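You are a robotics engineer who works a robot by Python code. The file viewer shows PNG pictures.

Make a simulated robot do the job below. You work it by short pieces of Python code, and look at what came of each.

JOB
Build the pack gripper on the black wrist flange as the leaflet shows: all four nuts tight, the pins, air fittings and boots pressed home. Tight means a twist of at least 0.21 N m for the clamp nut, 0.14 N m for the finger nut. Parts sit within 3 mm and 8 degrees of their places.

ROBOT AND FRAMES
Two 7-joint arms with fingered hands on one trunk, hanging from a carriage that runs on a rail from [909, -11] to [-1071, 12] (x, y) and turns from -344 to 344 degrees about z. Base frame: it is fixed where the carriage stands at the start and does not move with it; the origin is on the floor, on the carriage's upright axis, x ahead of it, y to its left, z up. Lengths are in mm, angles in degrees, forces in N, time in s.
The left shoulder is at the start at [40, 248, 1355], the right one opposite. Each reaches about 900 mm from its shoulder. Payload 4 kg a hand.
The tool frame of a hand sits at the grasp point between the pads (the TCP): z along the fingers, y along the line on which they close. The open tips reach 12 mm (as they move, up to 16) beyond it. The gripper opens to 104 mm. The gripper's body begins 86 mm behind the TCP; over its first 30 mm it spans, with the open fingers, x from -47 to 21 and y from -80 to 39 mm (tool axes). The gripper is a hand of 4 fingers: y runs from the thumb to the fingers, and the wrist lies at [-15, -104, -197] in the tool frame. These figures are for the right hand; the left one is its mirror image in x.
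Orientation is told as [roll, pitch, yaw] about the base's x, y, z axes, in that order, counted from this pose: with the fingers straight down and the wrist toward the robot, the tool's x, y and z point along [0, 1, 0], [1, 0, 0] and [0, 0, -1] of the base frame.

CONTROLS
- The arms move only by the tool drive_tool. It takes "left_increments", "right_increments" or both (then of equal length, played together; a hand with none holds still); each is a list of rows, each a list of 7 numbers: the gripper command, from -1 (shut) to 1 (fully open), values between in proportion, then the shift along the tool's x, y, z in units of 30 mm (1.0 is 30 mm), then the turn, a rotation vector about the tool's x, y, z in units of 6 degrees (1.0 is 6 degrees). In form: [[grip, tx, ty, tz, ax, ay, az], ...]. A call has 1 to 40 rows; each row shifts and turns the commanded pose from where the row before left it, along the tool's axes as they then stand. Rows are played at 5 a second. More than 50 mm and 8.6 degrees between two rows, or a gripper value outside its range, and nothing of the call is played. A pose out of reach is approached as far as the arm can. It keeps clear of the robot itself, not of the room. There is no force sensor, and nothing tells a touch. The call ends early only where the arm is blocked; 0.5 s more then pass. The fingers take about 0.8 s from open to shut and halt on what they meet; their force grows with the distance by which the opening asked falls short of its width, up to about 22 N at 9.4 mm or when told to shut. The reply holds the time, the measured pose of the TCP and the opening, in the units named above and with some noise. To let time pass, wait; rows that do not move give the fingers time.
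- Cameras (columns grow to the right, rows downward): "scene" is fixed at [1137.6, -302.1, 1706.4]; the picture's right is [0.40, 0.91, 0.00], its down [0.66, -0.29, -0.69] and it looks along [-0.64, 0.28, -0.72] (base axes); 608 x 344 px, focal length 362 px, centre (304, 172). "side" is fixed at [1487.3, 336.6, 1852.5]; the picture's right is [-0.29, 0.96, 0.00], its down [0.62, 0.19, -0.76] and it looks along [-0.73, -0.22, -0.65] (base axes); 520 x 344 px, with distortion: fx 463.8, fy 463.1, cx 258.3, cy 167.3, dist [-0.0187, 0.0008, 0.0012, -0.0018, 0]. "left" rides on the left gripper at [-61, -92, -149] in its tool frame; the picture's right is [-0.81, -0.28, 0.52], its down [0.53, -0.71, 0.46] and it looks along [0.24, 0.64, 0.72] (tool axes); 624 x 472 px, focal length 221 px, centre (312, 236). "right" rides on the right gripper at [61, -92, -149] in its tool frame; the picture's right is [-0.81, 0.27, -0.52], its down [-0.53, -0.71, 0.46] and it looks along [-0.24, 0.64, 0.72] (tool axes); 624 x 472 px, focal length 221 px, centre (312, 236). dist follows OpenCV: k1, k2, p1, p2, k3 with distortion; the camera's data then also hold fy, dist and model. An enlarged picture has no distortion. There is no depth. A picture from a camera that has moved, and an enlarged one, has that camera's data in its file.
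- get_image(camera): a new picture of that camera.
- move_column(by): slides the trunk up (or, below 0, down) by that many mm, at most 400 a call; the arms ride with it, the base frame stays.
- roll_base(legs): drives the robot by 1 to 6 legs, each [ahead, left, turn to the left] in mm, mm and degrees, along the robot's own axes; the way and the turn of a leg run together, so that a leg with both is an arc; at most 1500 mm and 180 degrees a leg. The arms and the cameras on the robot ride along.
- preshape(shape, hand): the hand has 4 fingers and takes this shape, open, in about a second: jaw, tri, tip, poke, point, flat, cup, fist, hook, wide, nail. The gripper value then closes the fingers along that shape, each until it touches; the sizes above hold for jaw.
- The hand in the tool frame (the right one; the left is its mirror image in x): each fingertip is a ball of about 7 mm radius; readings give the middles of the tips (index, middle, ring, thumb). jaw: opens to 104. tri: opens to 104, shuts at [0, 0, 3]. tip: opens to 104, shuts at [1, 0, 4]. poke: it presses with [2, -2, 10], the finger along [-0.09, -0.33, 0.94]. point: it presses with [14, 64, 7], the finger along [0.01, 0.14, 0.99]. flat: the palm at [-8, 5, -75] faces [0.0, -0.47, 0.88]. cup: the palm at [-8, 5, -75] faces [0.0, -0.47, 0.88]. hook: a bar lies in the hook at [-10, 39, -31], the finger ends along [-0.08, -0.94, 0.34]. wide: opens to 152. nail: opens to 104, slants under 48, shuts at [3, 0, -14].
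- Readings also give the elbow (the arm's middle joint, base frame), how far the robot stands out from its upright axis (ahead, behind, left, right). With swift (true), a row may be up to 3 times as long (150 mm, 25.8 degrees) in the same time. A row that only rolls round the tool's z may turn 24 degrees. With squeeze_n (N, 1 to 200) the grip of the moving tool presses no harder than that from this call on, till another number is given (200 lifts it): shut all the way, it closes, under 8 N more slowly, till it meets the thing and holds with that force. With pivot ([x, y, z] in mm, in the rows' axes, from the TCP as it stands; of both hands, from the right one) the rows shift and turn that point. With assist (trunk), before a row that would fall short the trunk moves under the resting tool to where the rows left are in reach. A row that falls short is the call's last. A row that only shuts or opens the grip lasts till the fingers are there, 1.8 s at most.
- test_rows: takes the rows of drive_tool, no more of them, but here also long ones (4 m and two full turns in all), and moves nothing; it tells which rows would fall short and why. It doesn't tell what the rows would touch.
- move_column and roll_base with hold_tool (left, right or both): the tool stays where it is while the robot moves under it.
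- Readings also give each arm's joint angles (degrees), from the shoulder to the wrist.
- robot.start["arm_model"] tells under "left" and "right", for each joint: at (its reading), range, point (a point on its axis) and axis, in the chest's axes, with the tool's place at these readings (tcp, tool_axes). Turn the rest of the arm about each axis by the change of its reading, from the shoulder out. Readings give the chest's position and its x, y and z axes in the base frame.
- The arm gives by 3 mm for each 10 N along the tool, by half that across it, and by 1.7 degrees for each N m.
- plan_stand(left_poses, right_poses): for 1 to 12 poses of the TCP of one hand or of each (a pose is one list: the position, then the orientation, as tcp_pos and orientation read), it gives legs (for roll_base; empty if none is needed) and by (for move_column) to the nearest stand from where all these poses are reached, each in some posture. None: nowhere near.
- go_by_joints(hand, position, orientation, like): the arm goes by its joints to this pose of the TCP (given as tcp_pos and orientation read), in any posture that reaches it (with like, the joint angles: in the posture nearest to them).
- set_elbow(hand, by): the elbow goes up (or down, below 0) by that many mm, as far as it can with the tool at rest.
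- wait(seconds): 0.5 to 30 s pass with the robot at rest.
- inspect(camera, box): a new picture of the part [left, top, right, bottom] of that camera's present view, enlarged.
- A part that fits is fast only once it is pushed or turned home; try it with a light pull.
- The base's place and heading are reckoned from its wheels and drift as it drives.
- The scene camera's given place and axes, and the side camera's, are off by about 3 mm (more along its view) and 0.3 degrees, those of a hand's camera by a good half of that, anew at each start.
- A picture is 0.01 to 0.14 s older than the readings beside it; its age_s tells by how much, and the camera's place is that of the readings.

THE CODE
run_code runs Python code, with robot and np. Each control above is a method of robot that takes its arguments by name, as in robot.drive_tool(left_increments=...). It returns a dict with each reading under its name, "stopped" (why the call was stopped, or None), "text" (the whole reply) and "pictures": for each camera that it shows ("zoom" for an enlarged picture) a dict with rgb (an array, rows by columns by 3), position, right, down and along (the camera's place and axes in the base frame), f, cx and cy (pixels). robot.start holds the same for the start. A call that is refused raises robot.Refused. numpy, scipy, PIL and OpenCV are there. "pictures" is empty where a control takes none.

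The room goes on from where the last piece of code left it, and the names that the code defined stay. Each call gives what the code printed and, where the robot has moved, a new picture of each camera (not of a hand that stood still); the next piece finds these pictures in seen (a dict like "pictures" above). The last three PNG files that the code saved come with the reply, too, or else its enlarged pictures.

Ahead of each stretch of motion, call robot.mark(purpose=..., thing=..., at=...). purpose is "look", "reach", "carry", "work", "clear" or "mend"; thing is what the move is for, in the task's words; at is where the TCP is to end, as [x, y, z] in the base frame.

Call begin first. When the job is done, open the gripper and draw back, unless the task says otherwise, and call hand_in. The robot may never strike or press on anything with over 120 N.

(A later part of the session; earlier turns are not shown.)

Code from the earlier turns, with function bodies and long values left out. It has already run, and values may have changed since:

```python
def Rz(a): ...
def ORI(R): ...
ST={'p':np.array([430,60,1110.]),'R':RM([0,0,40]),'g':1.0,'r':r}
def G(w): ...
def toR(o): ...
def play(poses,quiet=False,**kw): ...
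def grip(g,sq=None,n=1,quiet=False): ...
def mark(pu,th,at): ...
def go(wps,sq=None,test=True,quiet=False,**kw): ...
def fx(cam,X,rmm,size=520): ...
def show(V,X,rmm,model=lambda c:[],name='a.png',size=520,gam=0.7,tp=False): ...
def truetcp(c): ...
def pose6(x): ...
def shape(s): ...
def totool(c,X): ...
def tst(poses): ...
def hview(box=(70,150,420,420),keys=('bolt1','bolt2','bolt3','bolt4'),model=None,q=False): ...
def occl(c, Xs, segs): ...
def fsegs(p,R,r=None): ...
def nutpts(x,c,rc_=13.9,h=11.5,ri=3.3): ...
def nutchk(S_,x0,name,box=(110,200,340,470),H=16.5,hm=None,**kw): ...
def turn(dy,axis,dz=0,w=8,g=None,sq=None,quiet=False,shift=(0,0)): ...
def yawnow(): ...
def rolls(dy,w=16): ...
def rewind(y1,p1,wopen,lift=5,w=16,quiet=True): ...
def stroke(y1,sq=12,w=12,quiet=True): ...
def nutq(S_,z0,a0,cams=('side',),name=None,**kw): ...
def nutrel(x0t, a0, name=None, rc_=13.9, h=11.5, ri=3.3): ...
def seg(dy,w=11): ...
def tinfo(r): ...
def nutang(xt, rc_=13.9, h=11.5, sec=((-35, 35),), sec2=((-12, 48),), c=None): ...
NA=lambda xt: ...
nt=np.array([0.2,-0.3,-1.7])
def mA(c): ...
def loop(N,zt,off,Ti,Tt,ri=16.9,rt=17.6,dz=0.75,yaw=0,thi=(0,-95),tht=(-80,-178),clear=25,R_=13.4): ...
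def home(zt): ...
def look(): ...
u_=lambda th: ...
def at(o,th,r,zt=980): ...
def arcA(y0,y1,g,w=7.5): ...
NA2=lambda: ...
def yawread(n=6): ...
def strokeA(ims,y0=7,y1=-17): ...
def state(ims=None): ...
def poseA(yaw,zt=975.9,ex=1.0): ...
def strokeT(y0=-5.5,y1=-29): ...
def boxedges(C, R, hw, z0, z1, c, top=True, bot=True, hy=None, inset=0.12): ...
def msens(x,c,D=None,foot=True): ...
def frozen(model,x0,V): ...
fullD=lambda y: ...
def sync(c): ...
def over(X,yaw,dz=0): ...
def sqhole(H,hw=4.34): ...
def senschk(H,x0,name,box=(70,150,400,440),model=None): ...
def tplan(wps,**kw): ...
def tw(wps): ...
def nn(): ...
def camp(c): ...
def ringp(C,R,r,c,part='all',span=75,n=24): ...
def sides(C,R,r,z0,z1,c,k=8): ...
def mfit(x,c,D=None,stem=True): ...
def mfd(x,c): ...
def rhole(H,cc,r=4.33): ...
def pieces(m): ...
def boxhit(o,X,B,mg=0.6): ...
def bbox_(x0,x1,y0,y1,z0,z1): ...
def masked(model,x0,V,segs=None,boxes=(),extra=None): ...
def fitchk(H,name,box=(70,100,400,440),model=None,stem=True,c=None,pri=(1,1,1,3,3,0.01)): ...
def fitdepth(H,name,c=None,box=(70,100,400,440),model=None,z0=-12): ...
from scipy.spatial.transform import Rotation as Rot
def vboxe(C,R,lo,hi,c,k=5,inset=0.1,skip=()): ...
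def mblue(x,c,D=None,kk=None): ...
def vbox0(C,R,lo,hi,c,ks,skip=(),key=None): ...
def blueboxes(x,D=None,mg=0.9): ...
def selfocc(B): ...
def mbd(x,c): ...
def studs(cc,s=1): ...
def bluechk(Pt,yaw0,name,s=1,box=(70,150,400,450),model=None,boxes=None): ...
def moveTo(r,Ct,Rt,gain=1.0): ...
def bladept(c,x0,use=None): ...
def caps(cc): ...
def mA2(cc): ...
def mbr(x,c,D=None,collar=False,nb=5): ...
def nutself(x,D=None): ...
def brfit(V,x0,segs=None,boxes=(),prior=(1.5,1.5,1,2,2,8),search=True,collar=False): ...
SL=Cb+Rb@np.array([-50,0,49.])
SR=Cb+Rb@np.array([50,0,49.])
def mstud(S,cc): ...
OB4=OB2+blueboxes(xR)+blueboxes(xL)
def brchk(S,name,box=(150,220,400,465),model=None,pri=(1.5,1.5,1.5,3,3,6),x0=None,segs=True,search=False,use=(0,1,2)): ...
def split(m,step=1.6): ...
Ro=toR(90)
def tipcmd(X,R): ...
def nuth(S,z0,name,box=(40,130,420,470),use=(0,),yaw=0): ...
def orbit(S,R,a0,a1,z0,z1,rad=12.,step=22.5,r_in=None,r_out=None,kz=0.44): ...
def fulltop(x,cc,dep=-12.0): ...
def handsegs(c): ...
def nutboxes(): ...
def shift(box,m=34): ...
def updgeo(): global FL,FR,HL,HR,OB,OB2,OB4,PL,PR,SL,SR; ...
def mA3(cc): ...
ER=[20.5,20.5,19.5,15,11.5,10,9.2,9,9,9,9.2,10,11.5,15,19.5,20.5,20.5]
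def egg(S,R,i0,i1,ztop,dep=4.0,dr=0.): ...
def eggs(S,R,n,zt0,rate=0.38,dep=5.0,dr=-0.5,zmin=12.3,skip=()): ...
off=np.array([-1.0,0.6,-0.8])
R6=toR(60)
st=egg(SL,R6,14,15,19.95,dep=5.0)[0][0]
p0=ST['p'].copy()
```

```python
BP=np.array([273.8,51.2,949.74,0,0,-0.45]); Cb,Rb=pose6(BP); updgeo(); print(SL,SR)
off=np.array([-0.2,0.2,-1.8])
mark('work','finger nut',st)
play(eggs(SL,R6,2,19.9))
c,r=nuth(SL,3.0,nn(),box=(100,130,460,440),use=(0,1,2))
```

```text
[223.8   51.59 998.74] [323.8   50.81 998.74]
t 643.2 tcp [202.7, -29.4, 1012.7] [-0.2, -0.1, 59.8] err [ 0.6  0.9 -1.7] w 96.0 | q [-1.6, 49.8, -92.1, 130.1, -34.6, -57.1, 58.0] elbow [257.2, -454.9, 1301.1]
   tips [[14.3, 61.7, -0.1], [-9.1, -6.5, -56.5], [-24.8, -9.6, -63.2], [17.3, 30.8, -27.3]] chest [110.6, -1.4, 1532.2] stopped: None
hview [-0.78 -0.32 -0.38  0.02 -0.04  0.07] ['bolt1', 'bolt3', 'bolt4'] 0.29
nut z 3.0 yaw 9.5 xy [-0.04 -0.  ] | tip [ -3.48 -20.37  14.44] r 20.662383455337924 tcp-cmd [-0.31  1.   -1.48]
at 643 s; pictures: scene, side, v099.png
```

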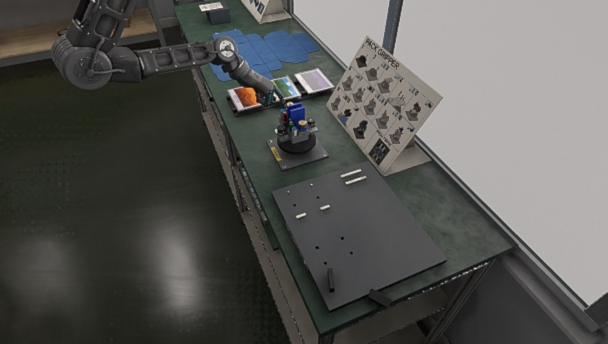

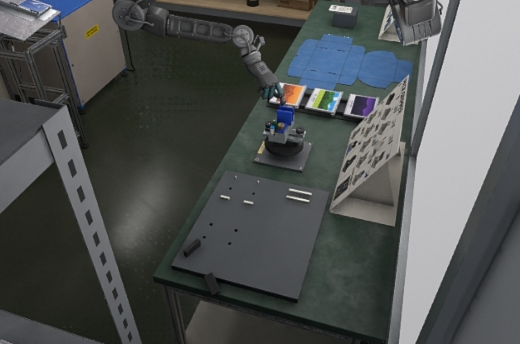

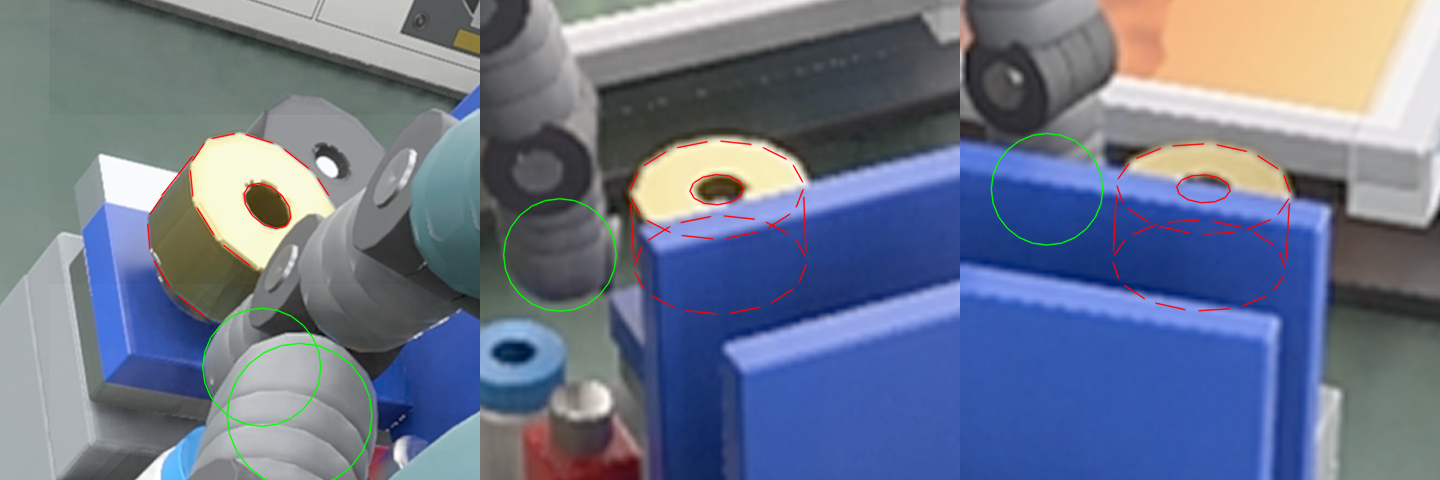

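```python
play(eggs(SL,R6,3,19.25,rate=0.42,skip=(5,7,9,11)))
c,r=nuth(SL,1.8,nn(),box=(100,130,460,440),use=(0,1,2))
```

```text
t 650.8 tcp [202.9, -29.4, 1013.3] [-0.2, -0.1, 59.8] err [0.8 0.9 0. ] w 96.0 | q [-2.1, 50.0, -91.4, 130.3, -34.4, -56.8, 57.6] elbow [256.0, -454.8, 1299.4]
   tips [[14.0, 63.7, 0.2], [-9.1, -6.5, -56.5], [-24.8, -9.6, -63.2], [17.3, 30.8, -27.3]] chest [110.2, -1.4, 1531.8] stopped: None
hview [-0.8  -0.77 -0.67  0.03 -0.01  0.05] ['bolt1', 'bolt3', 'bolt4'] 0.29
nut z 1.94 yaw 24.6 xy [-0.09  0.02] | tip [ -1.47 -19.48  13.81] r 19.537825130352747 tcp-cmd [ 0.45  0.29 -0.64]
at 651 s; pictures: scene, side, v100.png
```

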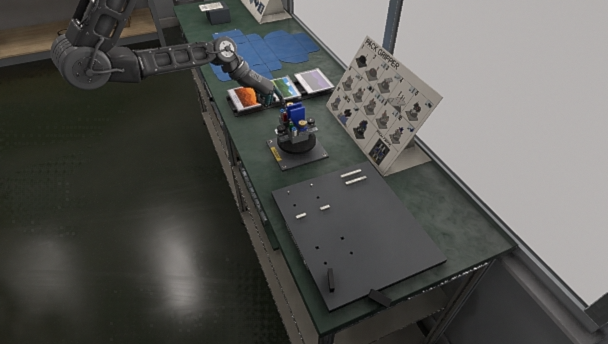

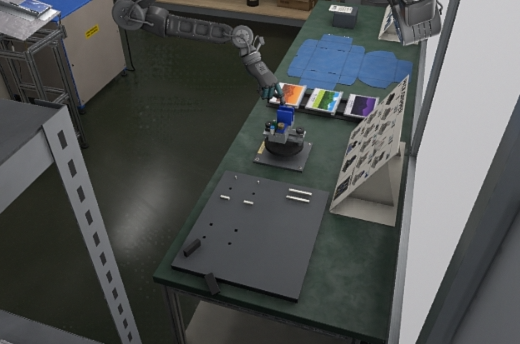

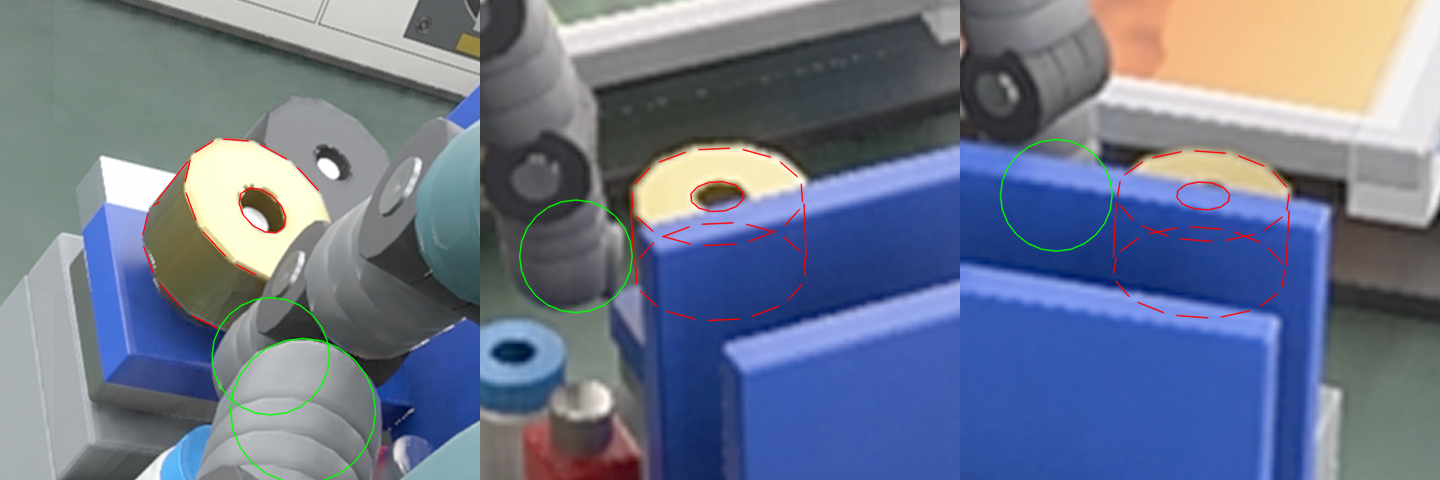

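```python
off=np.array([0.0,0.3,-1.2])
play(eggs(SL,R6,3,18.2,rate=0.36,skip=(5,7,9,11)))
c,r=nuth(SL,0.9,nn(),box=(100,130,460,440),use=(0,1,2))
```

```text
t 658.5 tcp [202.7, -29.7, 1012.9] [-0.2, -0.1, 59.8] err [0.8 0.7 1.1] w 96.0 | q [-2.8, 49.8, -90.8, 130.1, -34.5, -56.6, 57.3] elbow [257.9, -457.1, 1297.2]
   tips [[14.0, 63.7, 0.2], [-9.1, -6.5, -56.5], [-24.8, -9.6, -63.2], [17.3, 30.8, -27.3]] chest [110.3, -1.3, 1531.4] stopped: None
hview [-0.61 -0.55 -0.8   0.03 -0.03  0.1 ] ['bolt1', 'bolt3', 'bolt4'] 0.29
nut z 0.87 yaw 22.2 xy [-0.11  0.  ] | tip [ -1.53 -18.86  12.76] r 18.92517775087091 tcp-cmd [ 0.59  1.01 -0.23]
at 658 s; pictures: scene, side, v101.png
```

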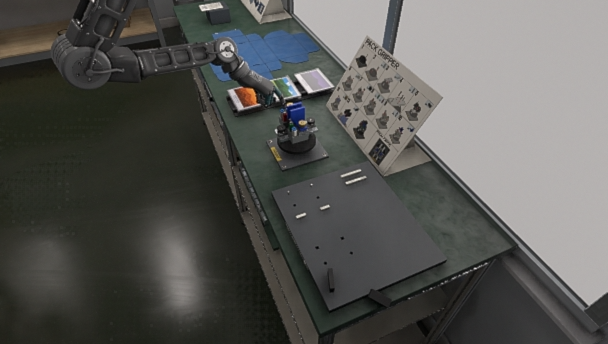

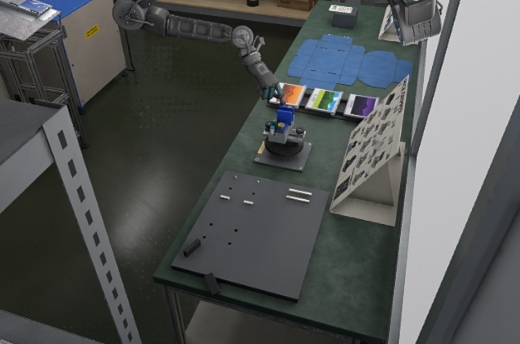

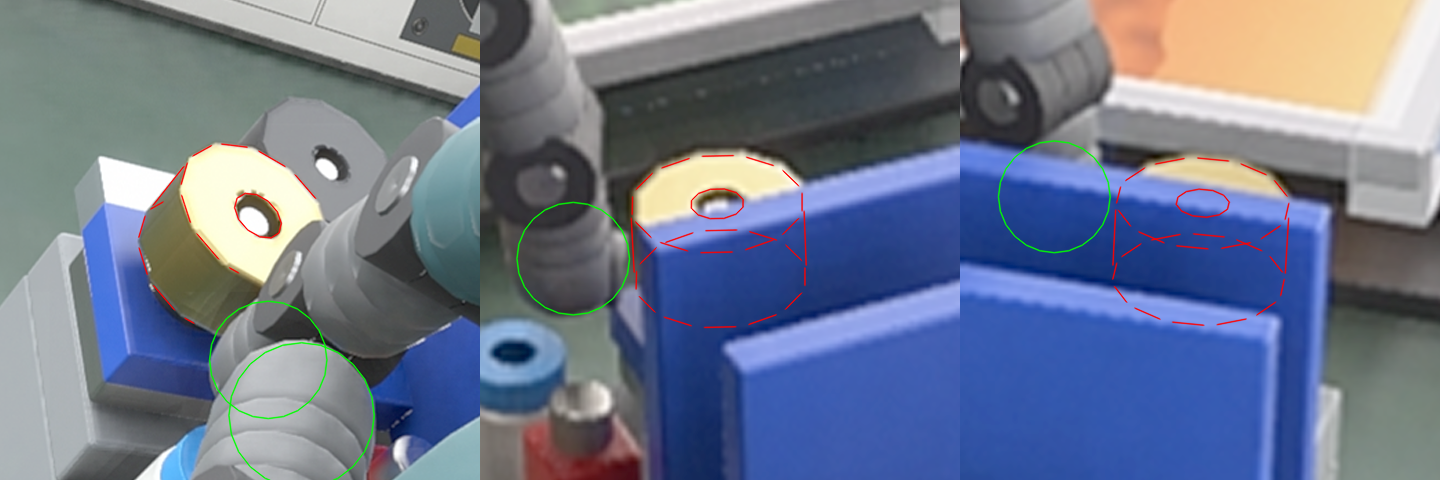

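```python
off=np.array([0.2,0.6,-0.7])
play(eggs(SL,R6,3,17.1,rate=0.36,skip=(5,7,9,11)))
c,r=nuth(SL,-0.2,nn(),box=(100,130,460,440),use=(0,1,2))
```

```text
t 666.0 tcp [203.2, -29.4, 1012.3] [-0.2, -0.1, 59.8] err [1.5 1.3 1.2] w 0.0 | q [-3.7, 49.9, -89.8, 129.9, -34.5, -56.1, 56.9] elbow [252.4, -456.5, 1303.4]
   tips [[12.7, 63.6, -0.4], [-9.1, -6.5, -56.5], [-24.8, -9.6, -63.2], [17.3, 30.8, -27.3]] chest [110.8, -1.7, 1531.9] stopped: None
hview [-0.31 -0.7  -1.59  0.02 -0.04  0.05] ['bolt1', 'bolt3', 'bolt4'] 0.29
nut z -0.18 yaw 23.1 xy [-0.39  0.04] | tip [ -0.32 -20.13  13.18] r 20.12979658755802 tcp-cmd [0.94 0.79 0.22]
at 666 s; pictures: scene, right, side, v102.png
```

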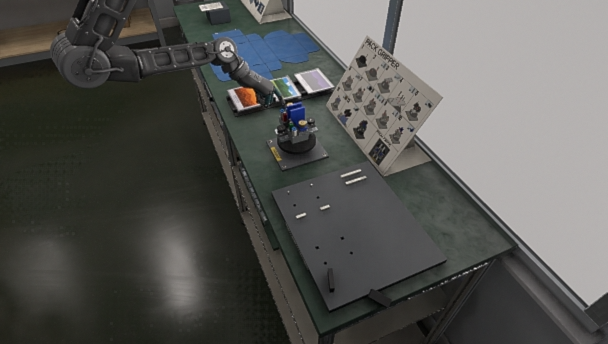

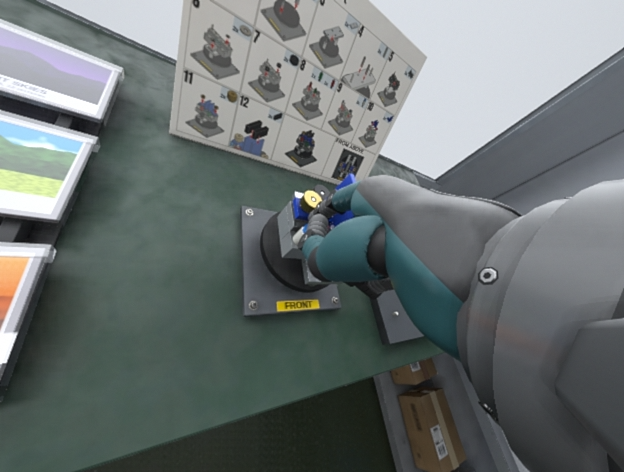

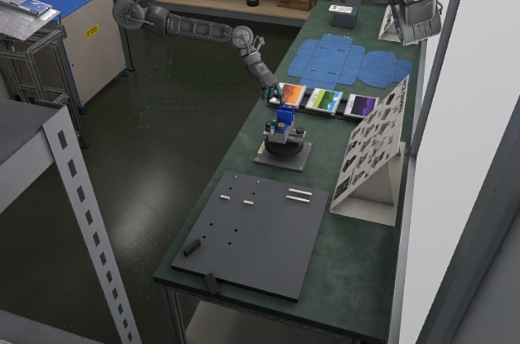

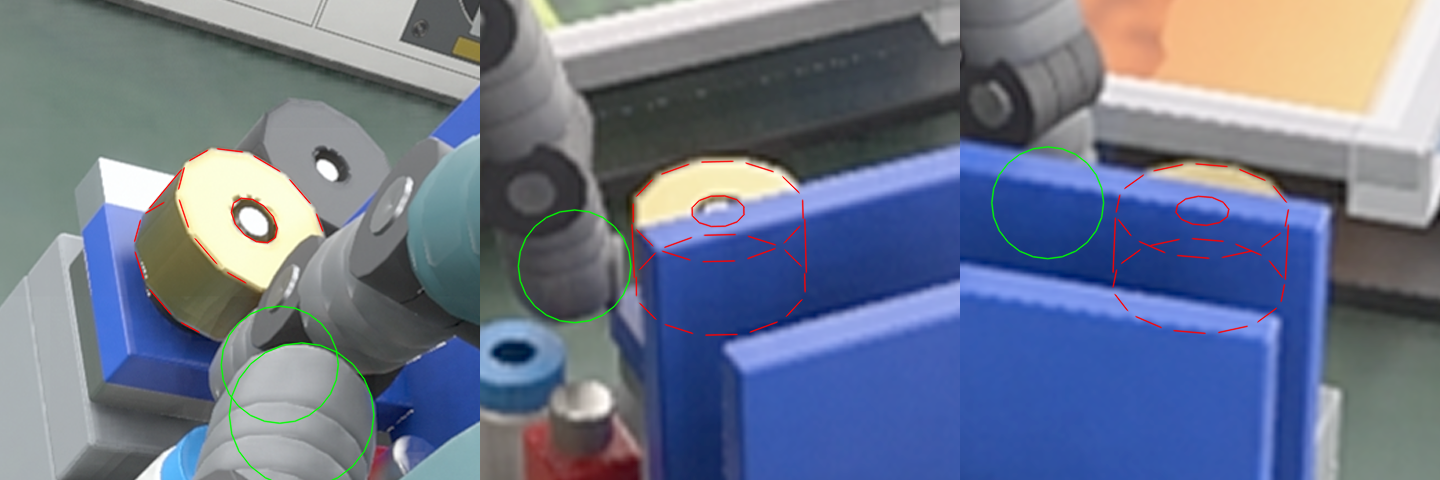

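```python
off=np.array([0.5,0.7,-0.2])
play(eggs(SL,R6,1,16.05,rate=0.1))
c,r=nuth(SL,-0.3,nn(),box=(100,130,460,440),use=(0,1,2))
```

```text
t 669.6 tcp [203.2, -31.1, 1012.7] [-0.2, -0.1, 59.8] err [ 1.8 -0.3  2.1] w 0.0 | q [-4.0, 50.1, -89.6, 130.1, -34.6, -56.0, 56.8] elbow [249.4, -457.8, 1303.3]
   tips [[13.4, 62.3, 0.0], [-9.1, -6.5, -56.5], [-24.8, -9.6, -63.2], [17.3, 30.8, -27.3]] chest [110.8, -1.8, 1531.5] stopped: None
hview [-0.72 -0.44 -0.98  0.   -0.04  0.06] ['bolt1', 'bolt3', 'bolt4'] 0.29
nut z -0.37 yaw 2.1 xy [-0.15 -0.  ] | tip [ -1.89 -22.17  12.9 ] r 22.25363912688267 tcp-cmd [ 0.92 -0.39  0.87]
at 670 s; pictures: scene, side, v103.png
```

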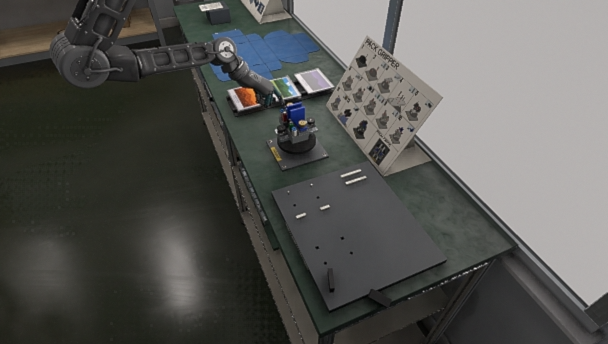

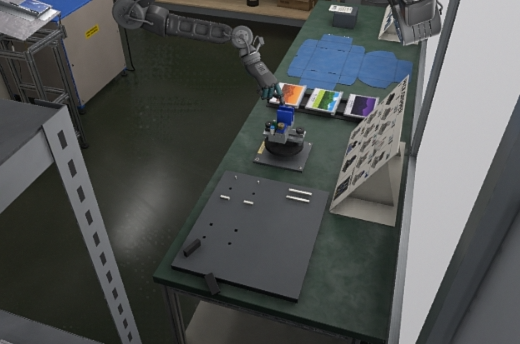

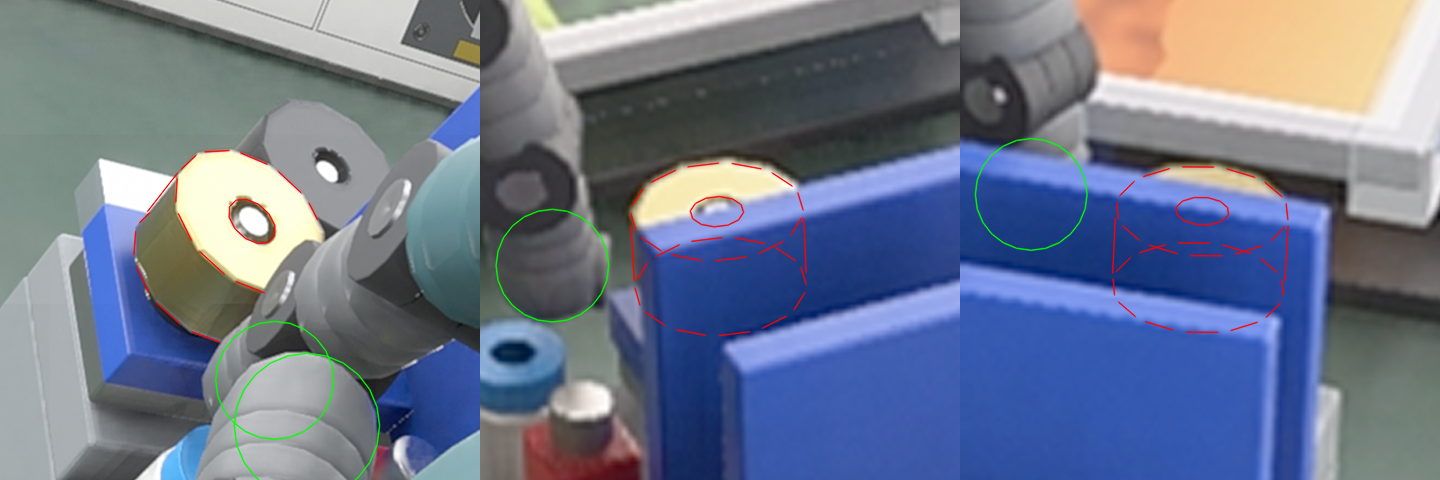

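```python
print(nt)
def RT(yaw,tl=6.):
    # hand leaning about its y so that the curled ring finger's side rides higher
    R0=toR(yaw)
    best=None
    for s in (1,-1):
        R_=R0@Rot.from_rotvec([0,np.radians(s*tl),0]).as_matrix()
        z=(R_@np.array([-37,25,-35.]))[2]
        if best is None or z>best[0]: best=(z,R_)
    return best[1]
NT=np.array([0.0,0.8,3.4])
GL=SL+[0,0,15.9-4.3]
R0_=RT(120)
pg=GL-R0_@NT-off
p0=ST['p'].copy()
print(tst([(p0+[0,0,45],ST['R']),(pg+[0,0,54],R0_),(pg,R0_),(pg,RT(72))]))
mark('reach','finger nut',pg)
go([(p0+[0,-1,48],60,-1),(pg+[0,0,54],R0_,-1)],blend=10)
shape('tri')
go([(pg+[0,0,54],R0_,G(40)),(pg+[0,0,44],R0_,G(27))],quiet=True,v=4)
go([(pg+[0,0,16],R0_,G(27))])
c=hview((130,200,440,470),model=mA3)
print(totool(c,GL),truetcp(c)[0]-ST['p'])
X=SL+[8,0,28]
show([c,fx('scene',X,50),fx('side',X,50)],X,48,name=nn(),size=560,tp=True)
```

```text
[ 0.2 -0.3 -1.7]
every row is in reach
t 672.3 tcp [226.2, 49.9, 1069.0] [-6.3, 0.0, 119.9] err [ 2.8 -0.1  1.1] w 0.0 | q [36.6, 38.8, -103.3, 132.3, 25.4, -50.2, -6.6] elbow [408.6, -367.2, 1308.5]
   tips [[13.4, 62.3, 0.0], [-9.1, -6.5, -56.5], [-24.8, -9.6, -63.2], [17.3, 30.8, -27.3]] chest [111.5, -2.0, 1531.6] stopped: None
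t 673.2 tcp [226.1, 49.8, 1068.9] [-6.3, 0.1, 119.8] err [ 2.7 -0.2  1. ] w 94.5 | q [36.5, 38.8, -103.3, 132.3, 25.3, -50.2, -6.5] elbow [408.2, -368.7, 1308.4]
   tips [[9.9, 58.3, 3.3], [-8.8, 50.6, 5.6], [-25.6, -7.4, -55.9], [2.2, -55.0, 2.7]] chest [111.4, -1.9, 1531.6] stopped: None
t 675.3 tcp [226.0, 49.5, 1029.1] [-6.3, 0.0, 119.9] err [ 2.6 -0.5 -0.8] w 28.2 | q [34.2, 37.7, -104.3, 125.9, 23.6, -45.3, -8.1] elbow [397.3, -366.8, 1301.0]
   tips [[7.3, 19.2, 5.2], [-9.0, 21.1, 3.8], [-25.5, -7.2, -55.1], [0.1, -21.2, 3.1]] chest [111.4, -1.9, 1531.6] stopped: None
hview [-1.22 -0.58 -0.5   0.01 -0.04 -0.03] ['bolt1', 'bolt3', 'bolt4'] 0.36
[ 2.53  2.39 18.42] [ 2.02 -0.24 -0.99]
at 675 s; pictures: scene, right, side, v104.png
```

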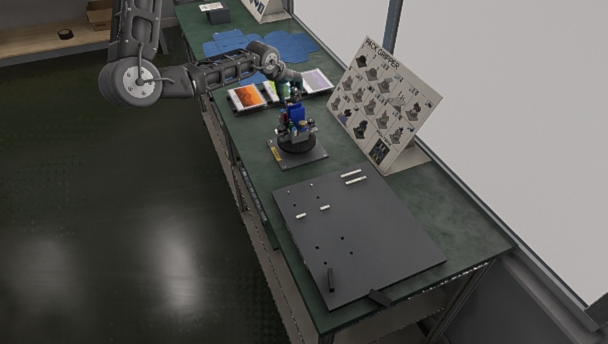

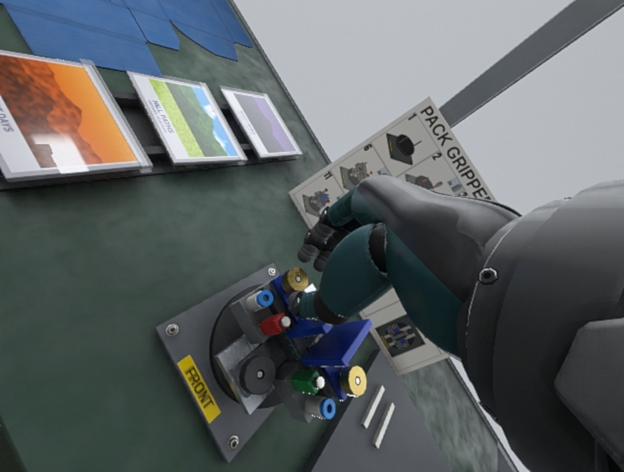

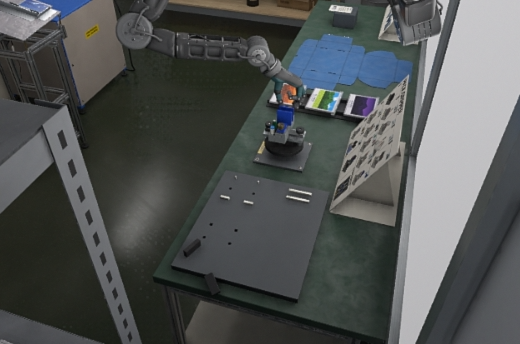

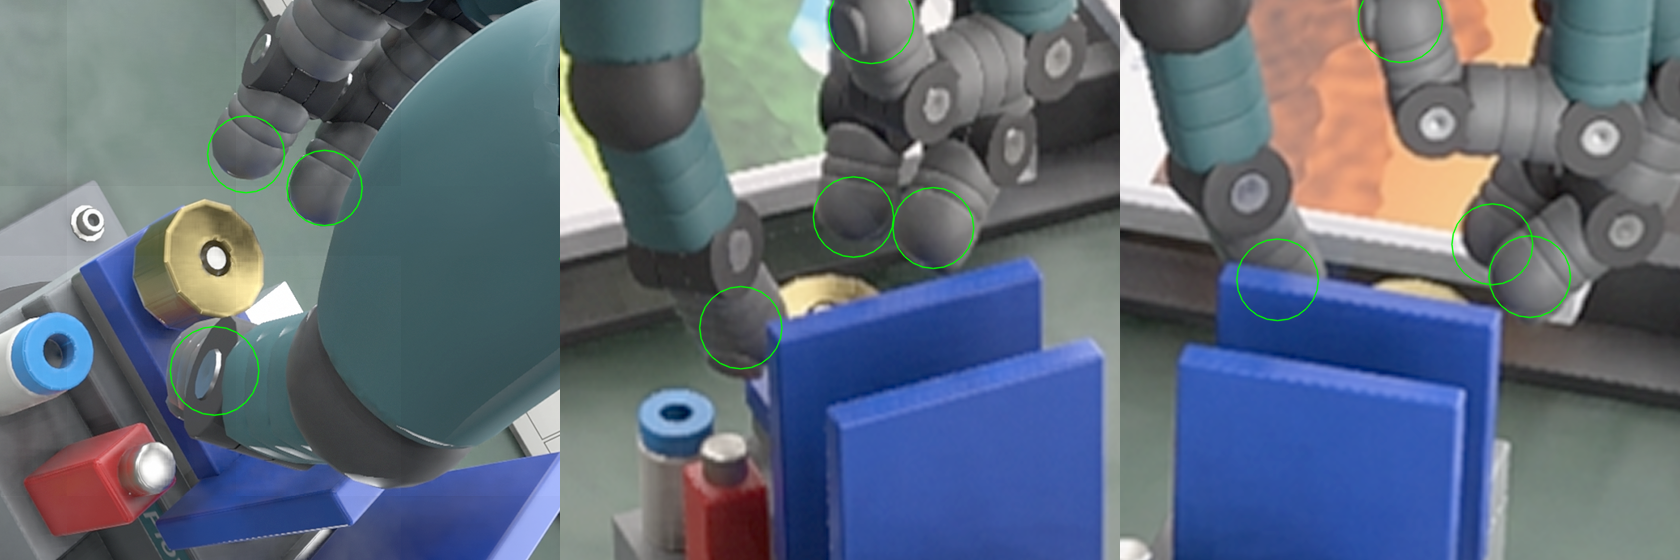

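```python
NT=np.array([-0.3,0.7,3.4])
pt_,Rt_=truetcp(c)
p1=ST['p']+(GL-(pt_+Rt_@NT))*[0.9,0.9,1]
go([(p1+[0,0,8],R0_,G(27)),(p1,R0_,G(26))],v=5)
c,r=nuth(SL,-0.37,nn(),box=(130,200,440,470),use=(0,)) if False else (hview((130,200,440,470),model=mA3),None)
def nutyaw(c,S,z=-0.35,y0=None,show_=None):
    pt_,Rt_=truetcp(c)
    r,md=brfit([c],np.r_[S+[0,0,z],0,0,0 if y0 is None else y0],fsegs(pt_,Rt_),OB4,prior=(0.4,0.4,0.3,0.2,0.2,10),search=y0 is None)
    o=ORI(Rt_); oc=ORI(ST['R']); rd=ST['r']['right_orientation']
    print('nut yaw %.1f z %.2f xy'%(r[5] if y0 is not None else r[5]%30,r[2]-S[2]),r[:2]-S[:2],'| hand yaw cam %.2f read %.1f cmd %.1f lag %.2f/%.2f'%(o[2],rd[2],oc[2],o[2]-oc[2],rd[2]-oc[2]),'| nut in tool',totool(c,S+[0,0,11.6]))
    if show_:
        X=S+[0,0,14]; show([c,fx('scene',X,45),fx('side',X,45)],X,32,lambda cc:md(r,c) if cc is c else [],name=show_,size=520,tp=True)
    return r
r=nutyaw(c,SL,show_=nn())
```

```text
t 676.8 tcp [224.9, 51.9, 1016.1] [-6.3, 0.0, 119.9] err [3.2 1.1 1.4] w 27.0 | q [33.3, 37.0, -104.6, 123.5, 22.9, -43.7, -8.4] elbow [394.6, -363.4, 1295.9]
   tips [[7.3, 19.2, 5.2], [-9.0, 21.1, 3.8], [-25.5, -7.2, -55.1], [0.3, -20.8, 3.0]] chest [111.4, -1.9, 1531.6] stopped: None
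hview [-1.11 -0.47 -1.03 -0.   -0.02 -0.06] ['bolt1', 'bolt3', 'bolt4'] 0.34
nut yaw 3.8 z -0.45 xy [ 0.2  -0.12] | hand yaw cam 119.87 read 119.9 cmd 120.0 lag -0.13/-0.10 | nut in tool [-0.07  0.49  4.91]
at 677 s; pictures: scene, right, side, v105.png
```

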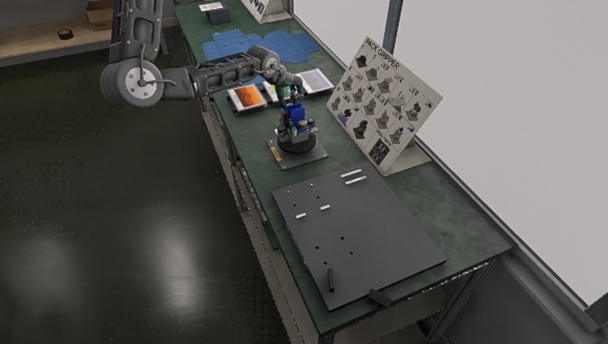

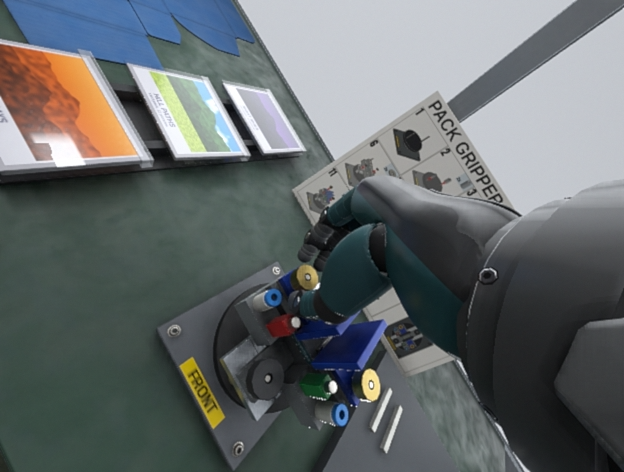

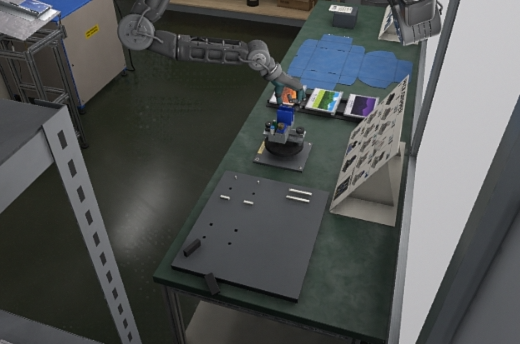

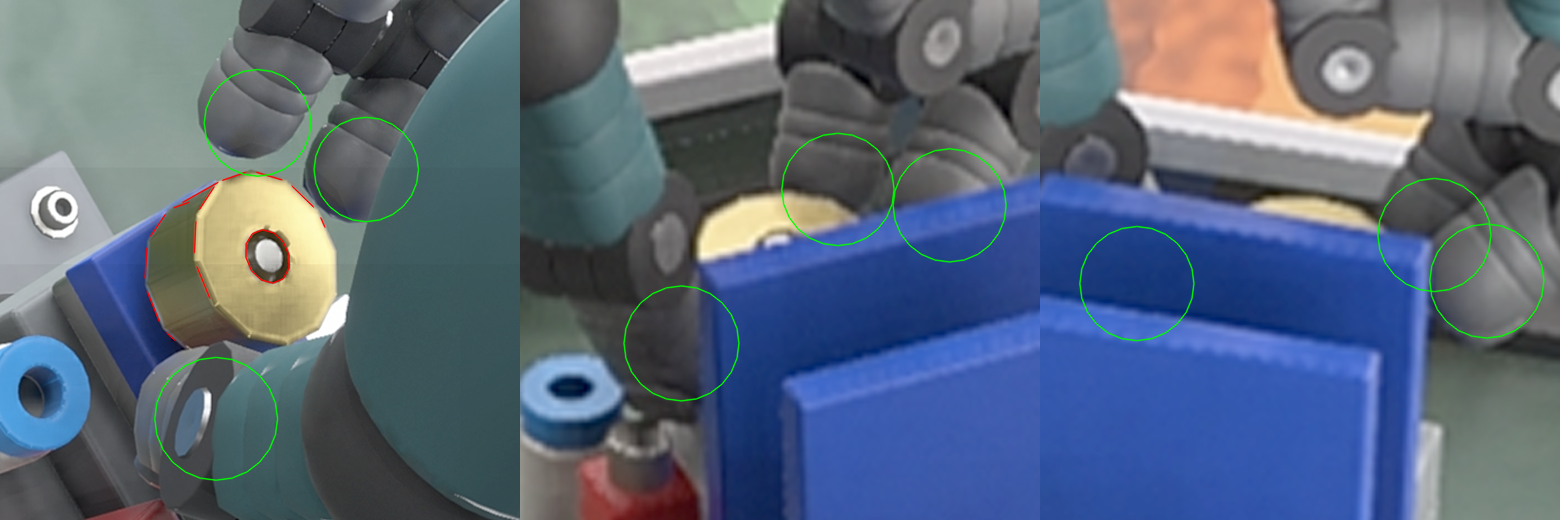

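```python
GL=SL+[0,0,11.6]
offL=GL-ST['R']@np.array([-0.07,0.49,4.9])-ST['p'];print(offL)
def pL(yaw,dz=0): return GL-RT(yaw)@NT-offL+[0,0,dz]
mark('work','left finger nut',pL(96))
go([(pL(120),RT(120),G(26))],sq=200,quiet=True)
grip(-1,200,n=3)
c=hview((130,200,440,470),model=mA3); r0=nutyaw(c,SL,y0=3,show_=nn())
```

```text
[1.81 0.07 0.53]
t 678.7 tcp [224.5, 50.3, 1013.8] [-6.3, 0.0, 119.9] err [ 2.7 -0.3  0.6] w 12.1 | q [33.0, 37.2, -104.7, 123.2, 22.7, -43.4, -8.5] elbow [391.9, -362.2, 1296.2]
   tips [[8.8, 12.2, 3.6], [-10.4, 13.6, 3.3], [-24.9, -7.0, -60.8], [1.5, -13.9, 2.5]] chest [111.4, -2.0, 1531.6] stopped: None
hview [-1.21 -0.19 -0.84 -0.02  0.01 -0.09] ['bolt1', 'bolt3', 'bolt4'] 0.35
nut yaw 5.3 z -0.41 xy [-0.08 -0.07] | hand yaw cam 119.80 read 119.9 cmd 120.0 lag -0.20/-0.10 | nut in tool [-1.63  1.33  2.66]
at 679 s; pictures: scene, right, side, v106.png
```

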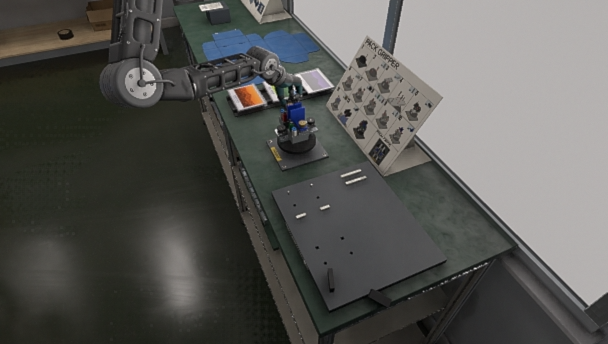

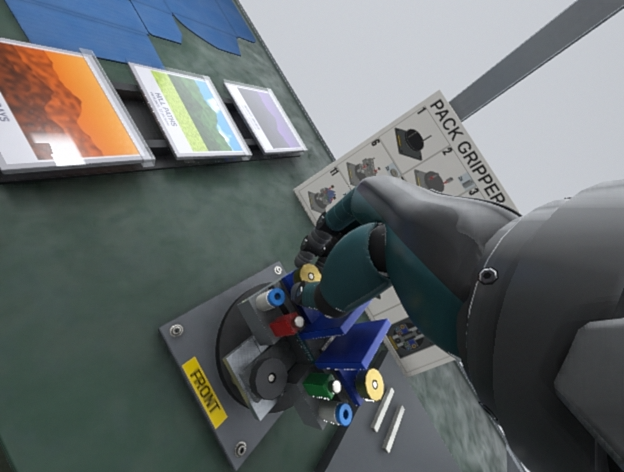

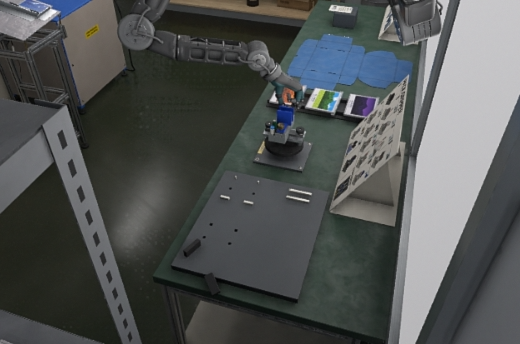

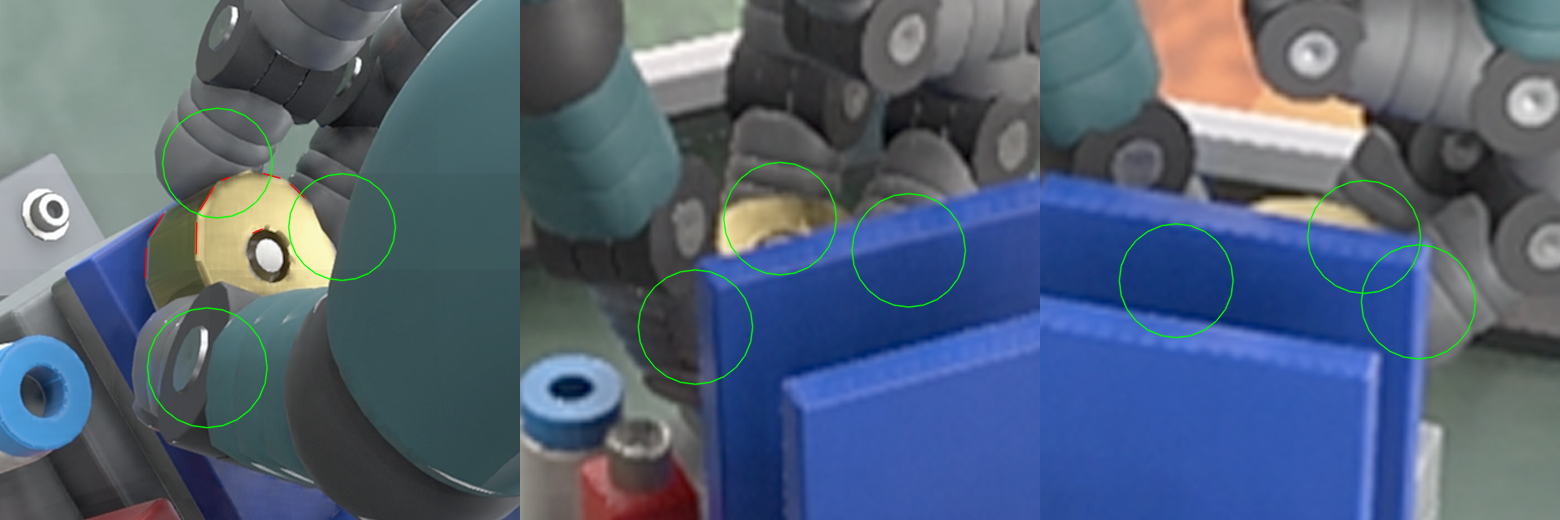

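```python
def turn(S,dyaw,step=6.,quiet=False):
    # turn the commanded pose about the vertical through the nut
    p0=ST['p'].copy();R0=ST['R'].copy(); n=int(np.ceil(abs(dyaw)/step)); piv=S-offL
    play([(piv+Rz(dyaw*(i+1)/n)@(p0-piv),Rz(dyaw*(i+1)/n)@R0,ST['g']) for i in range(n)],quiet=quiet)
turn(SL,-30)
c=hview((130,200,440,470),model=mA3); r1=nutyaw(c,SL,y0=5.3-18,show_=nn())
```

```text
t 680.1 tcp [221.9, 51.1, 1013.3] [-5.9, 0.1, 89.7] err [0.6 0.3 0.1] w 11.3 | q [12.0, 38.5, -92.8, 125.3, -7.6, -52.8, 20.6] elbow [308.7, -389.5, 1262.8]
   tips [[9.0, 11.9, 4.8], [-10.4, 13.6, 3.3], [-25.4, -5.4, -65.6], [-1.4, -13.3, 2.9]] chest [110.0, -2.0, 1531.2] stopped: None
hview [-0.45 -0.9  -0.07  0.04  0.05  0.  ] ['bolt1', 'bolt3', 'bolt4'] 0.29
nut yaw -11.5 z -0.30 xy [-0.02  0.05] | hand yaw cam 89.70 read 89.7 cmd 90.0 lag -0.30/-0.30 | nut in tool [-1.58  1.76  3.1 ]
at 680 s; pictures: scene, right, side, v107.png
```

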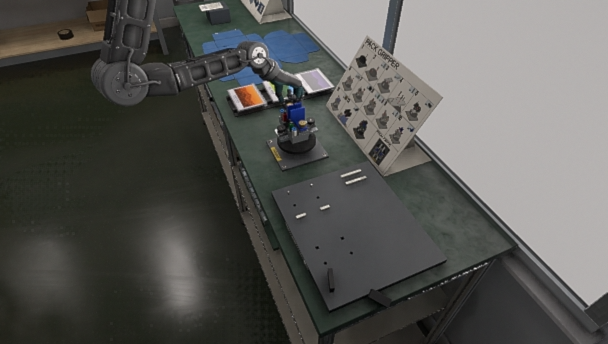

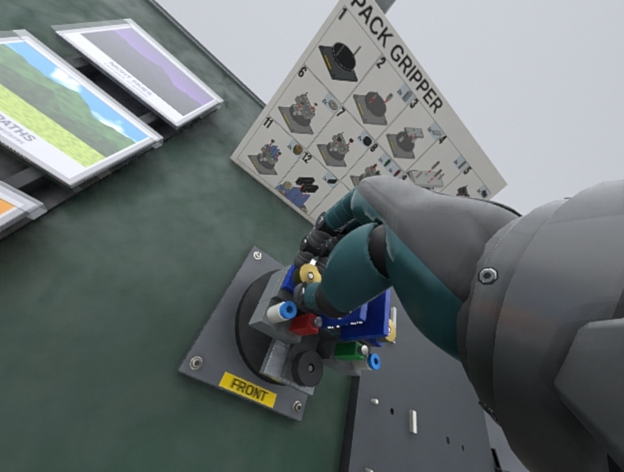

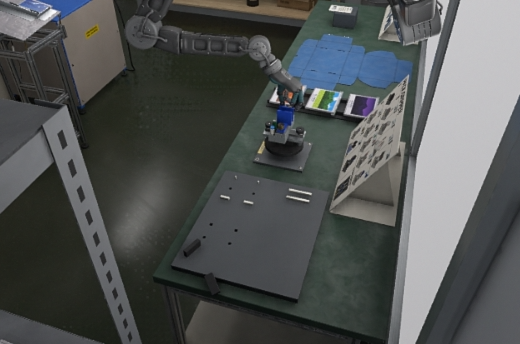

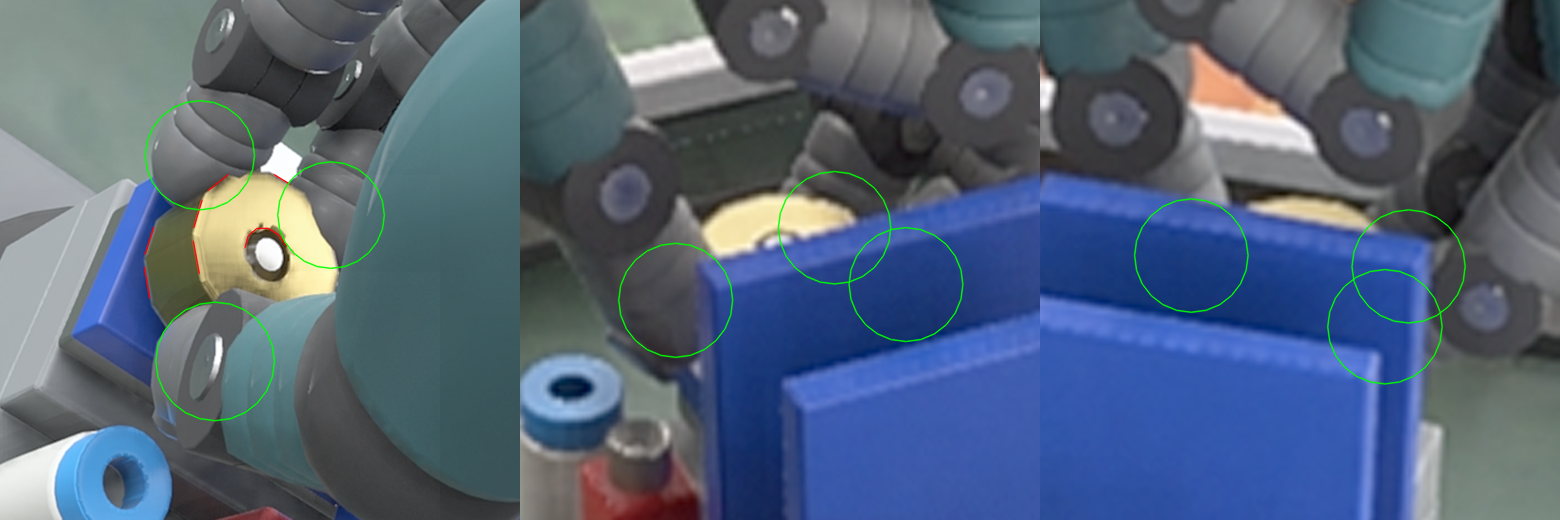

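```python
turn(SL,-18)
c=hview((130,200,440,470),model=mA3); r2=nutyaw(c,SL,y0=-11.5-16,show_=nn())
```

```text
t 681.2 tcp [222.6, 51.1, 1012.6] [-6.3, -0.2, 71.9] err [ 1.4  0.  -0.6] w 10.9 | q [0.8, 35.6, -87.4, 124.2, -23.7, -60.3, 35.5] elbow [256.7, -387.5, 1247.8]
   tips [[9.7, 10.9, 3.1], [-9.9, 13.4, 4.0], [-25.0, -4.0, -65.7], [-1.9, -13.0, 2.2]] chest [110.1, -2.0, 1531.3] stopped: None
hview [-1.16 -1.21 -0.26  0.08 -0.03 -0.01] ['bolt1', 'bolt2', 'bolt3', 'bolt4'] 0.43
nut yaw -23.3 z -0.41 xy [-0.04 -0.06] | hand yaw cam 71.84 read 71.9 cmd 72.0 lag -0.16/-0.10 | nut in tool [-1.81  1.76  2.57]
at 681 s; pictures: scene, right, side, v108.png
```

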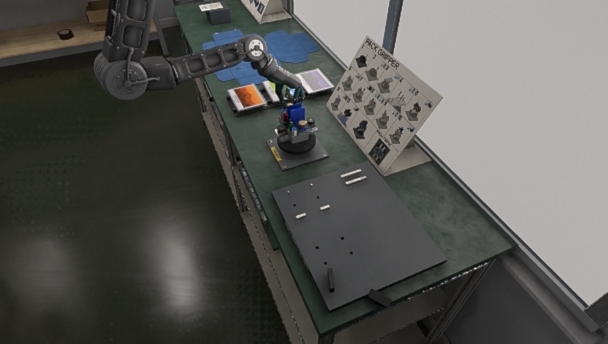

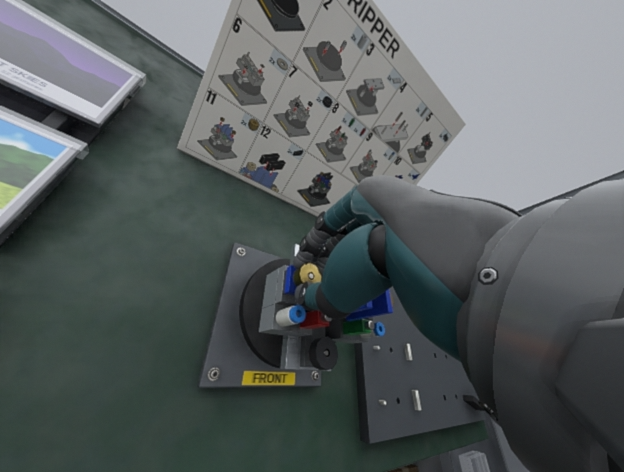

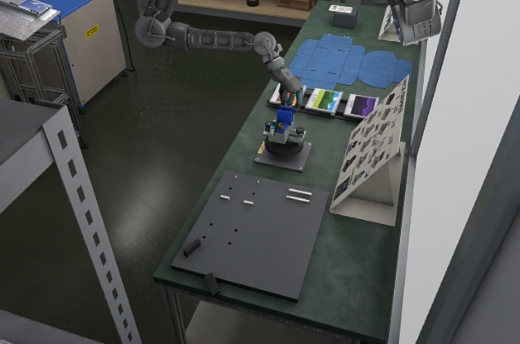

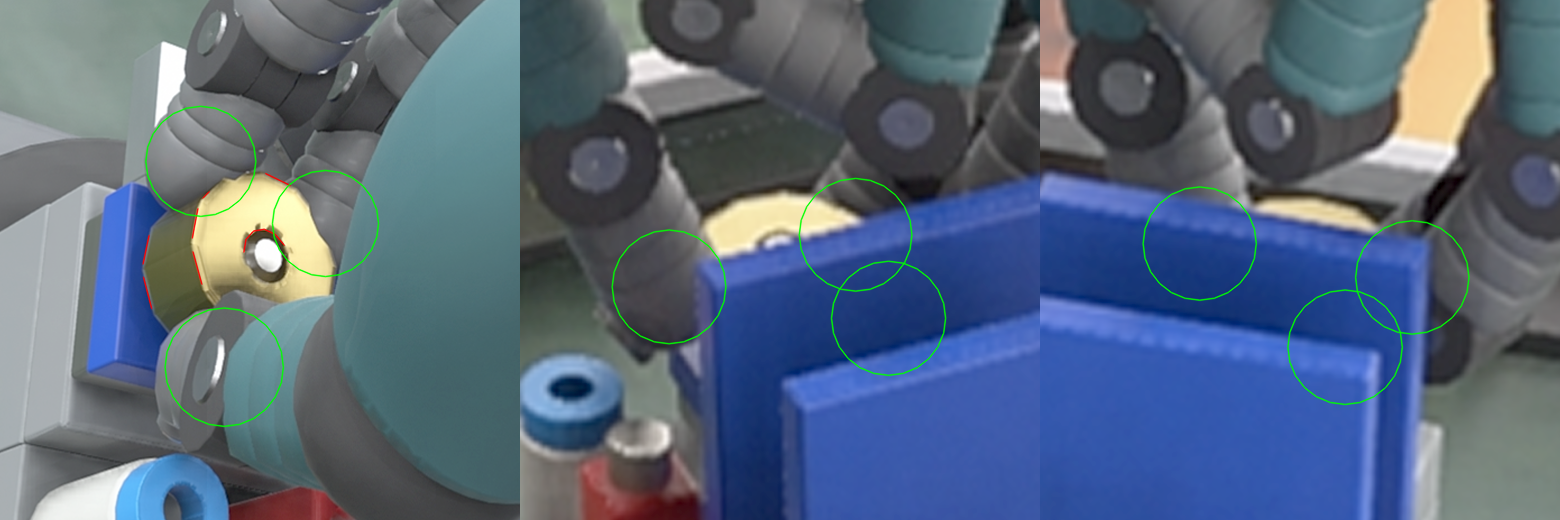

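```python
grip(G(27),200,n=2,quiet=True)
turn(SL,48,step=12,quiet=True)
c=hview((130,200,440,470),model=mA3); r3=nutyaw(c,SL,y0=-23.3)
grip(-1,200,n=3,quiet=True)
c=hview((130,200,440,470),model=mA3); r3=nutyaw(c,SL,y0=r3[5]); print(ST['r']['right_fingertips'] if 'right_fingertips' in ST['r'] else [k for k in ST['r']])
turn(SL,-30)
c=hview((130,200,440,470),model=mA3); r4=nutyaw(c,SL,y0=r3[5]-8,show_=nn())
```

```text
hview [-0.01 -1.49 -1.2  -0.01 -0.05 -0.02] ['bolt1', 'bolt3', 'bolt4'] 0.37
nut yaw -24.6 z -0.23 xy [-0.01  0.14] | hand yaw cam 119.61 read 119.6 cmd 120.0 lag -0.39/-0.40 | nut in tool [0.1  0.16 3.21]
hview [ 0.02 -0.97 -0.56  0.02 -0.12 -0.01] ['bolt1', 'bolt3', 'bolt4'] 0.32
nut yaw -24.9 z -0.43 xy [ 0.02 -0.11] | hand yaw cam 119.53 read 119.5 cmd 120.0 lag -0.47/-0.50 | nut in tool [-0.03  0.77  2.85]
[[8.8, 13.7, 3.2], [-8.6, 12.0, 4.3], [-24.5, -6.5, -60.4], [1.2, -14.2, 1.7]]
t 686.9 tcp [222.6, 51.1, 1014.4] [-6.0, -0.3, 89.9] err [1.3 0.3 1.2] w 12.5 | q [11.9, 38.5, -92.7, 125.1, -7.6, -52.4, 20.4] elbow [306.0, -389.1, 1263.4]
   tips [[10.4, 12.8, 2.9], [-8.3, 13.0, 4.9], [-25.1, -4.0, -65.3], [-3.2, -12.3, 2.2]] chest [110.6, -0.8, 1531.6] stopped: None
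hview [-0.02 -0.73 -0.66 -0.02  0.01 -0.04] ['bolt1', 'bolt3', 'bolt4'] 0.32
nut yaw -36.1 z -0.41 xy [-0.14 -0.01] | hand yaw cam 89.90 read 89.9 cmd 90.0 lag -0.10/-0.10 | nut in tool [-1.14  1.22  3.21]
at 687 s; pictures: scene, right, side, v109.png
```

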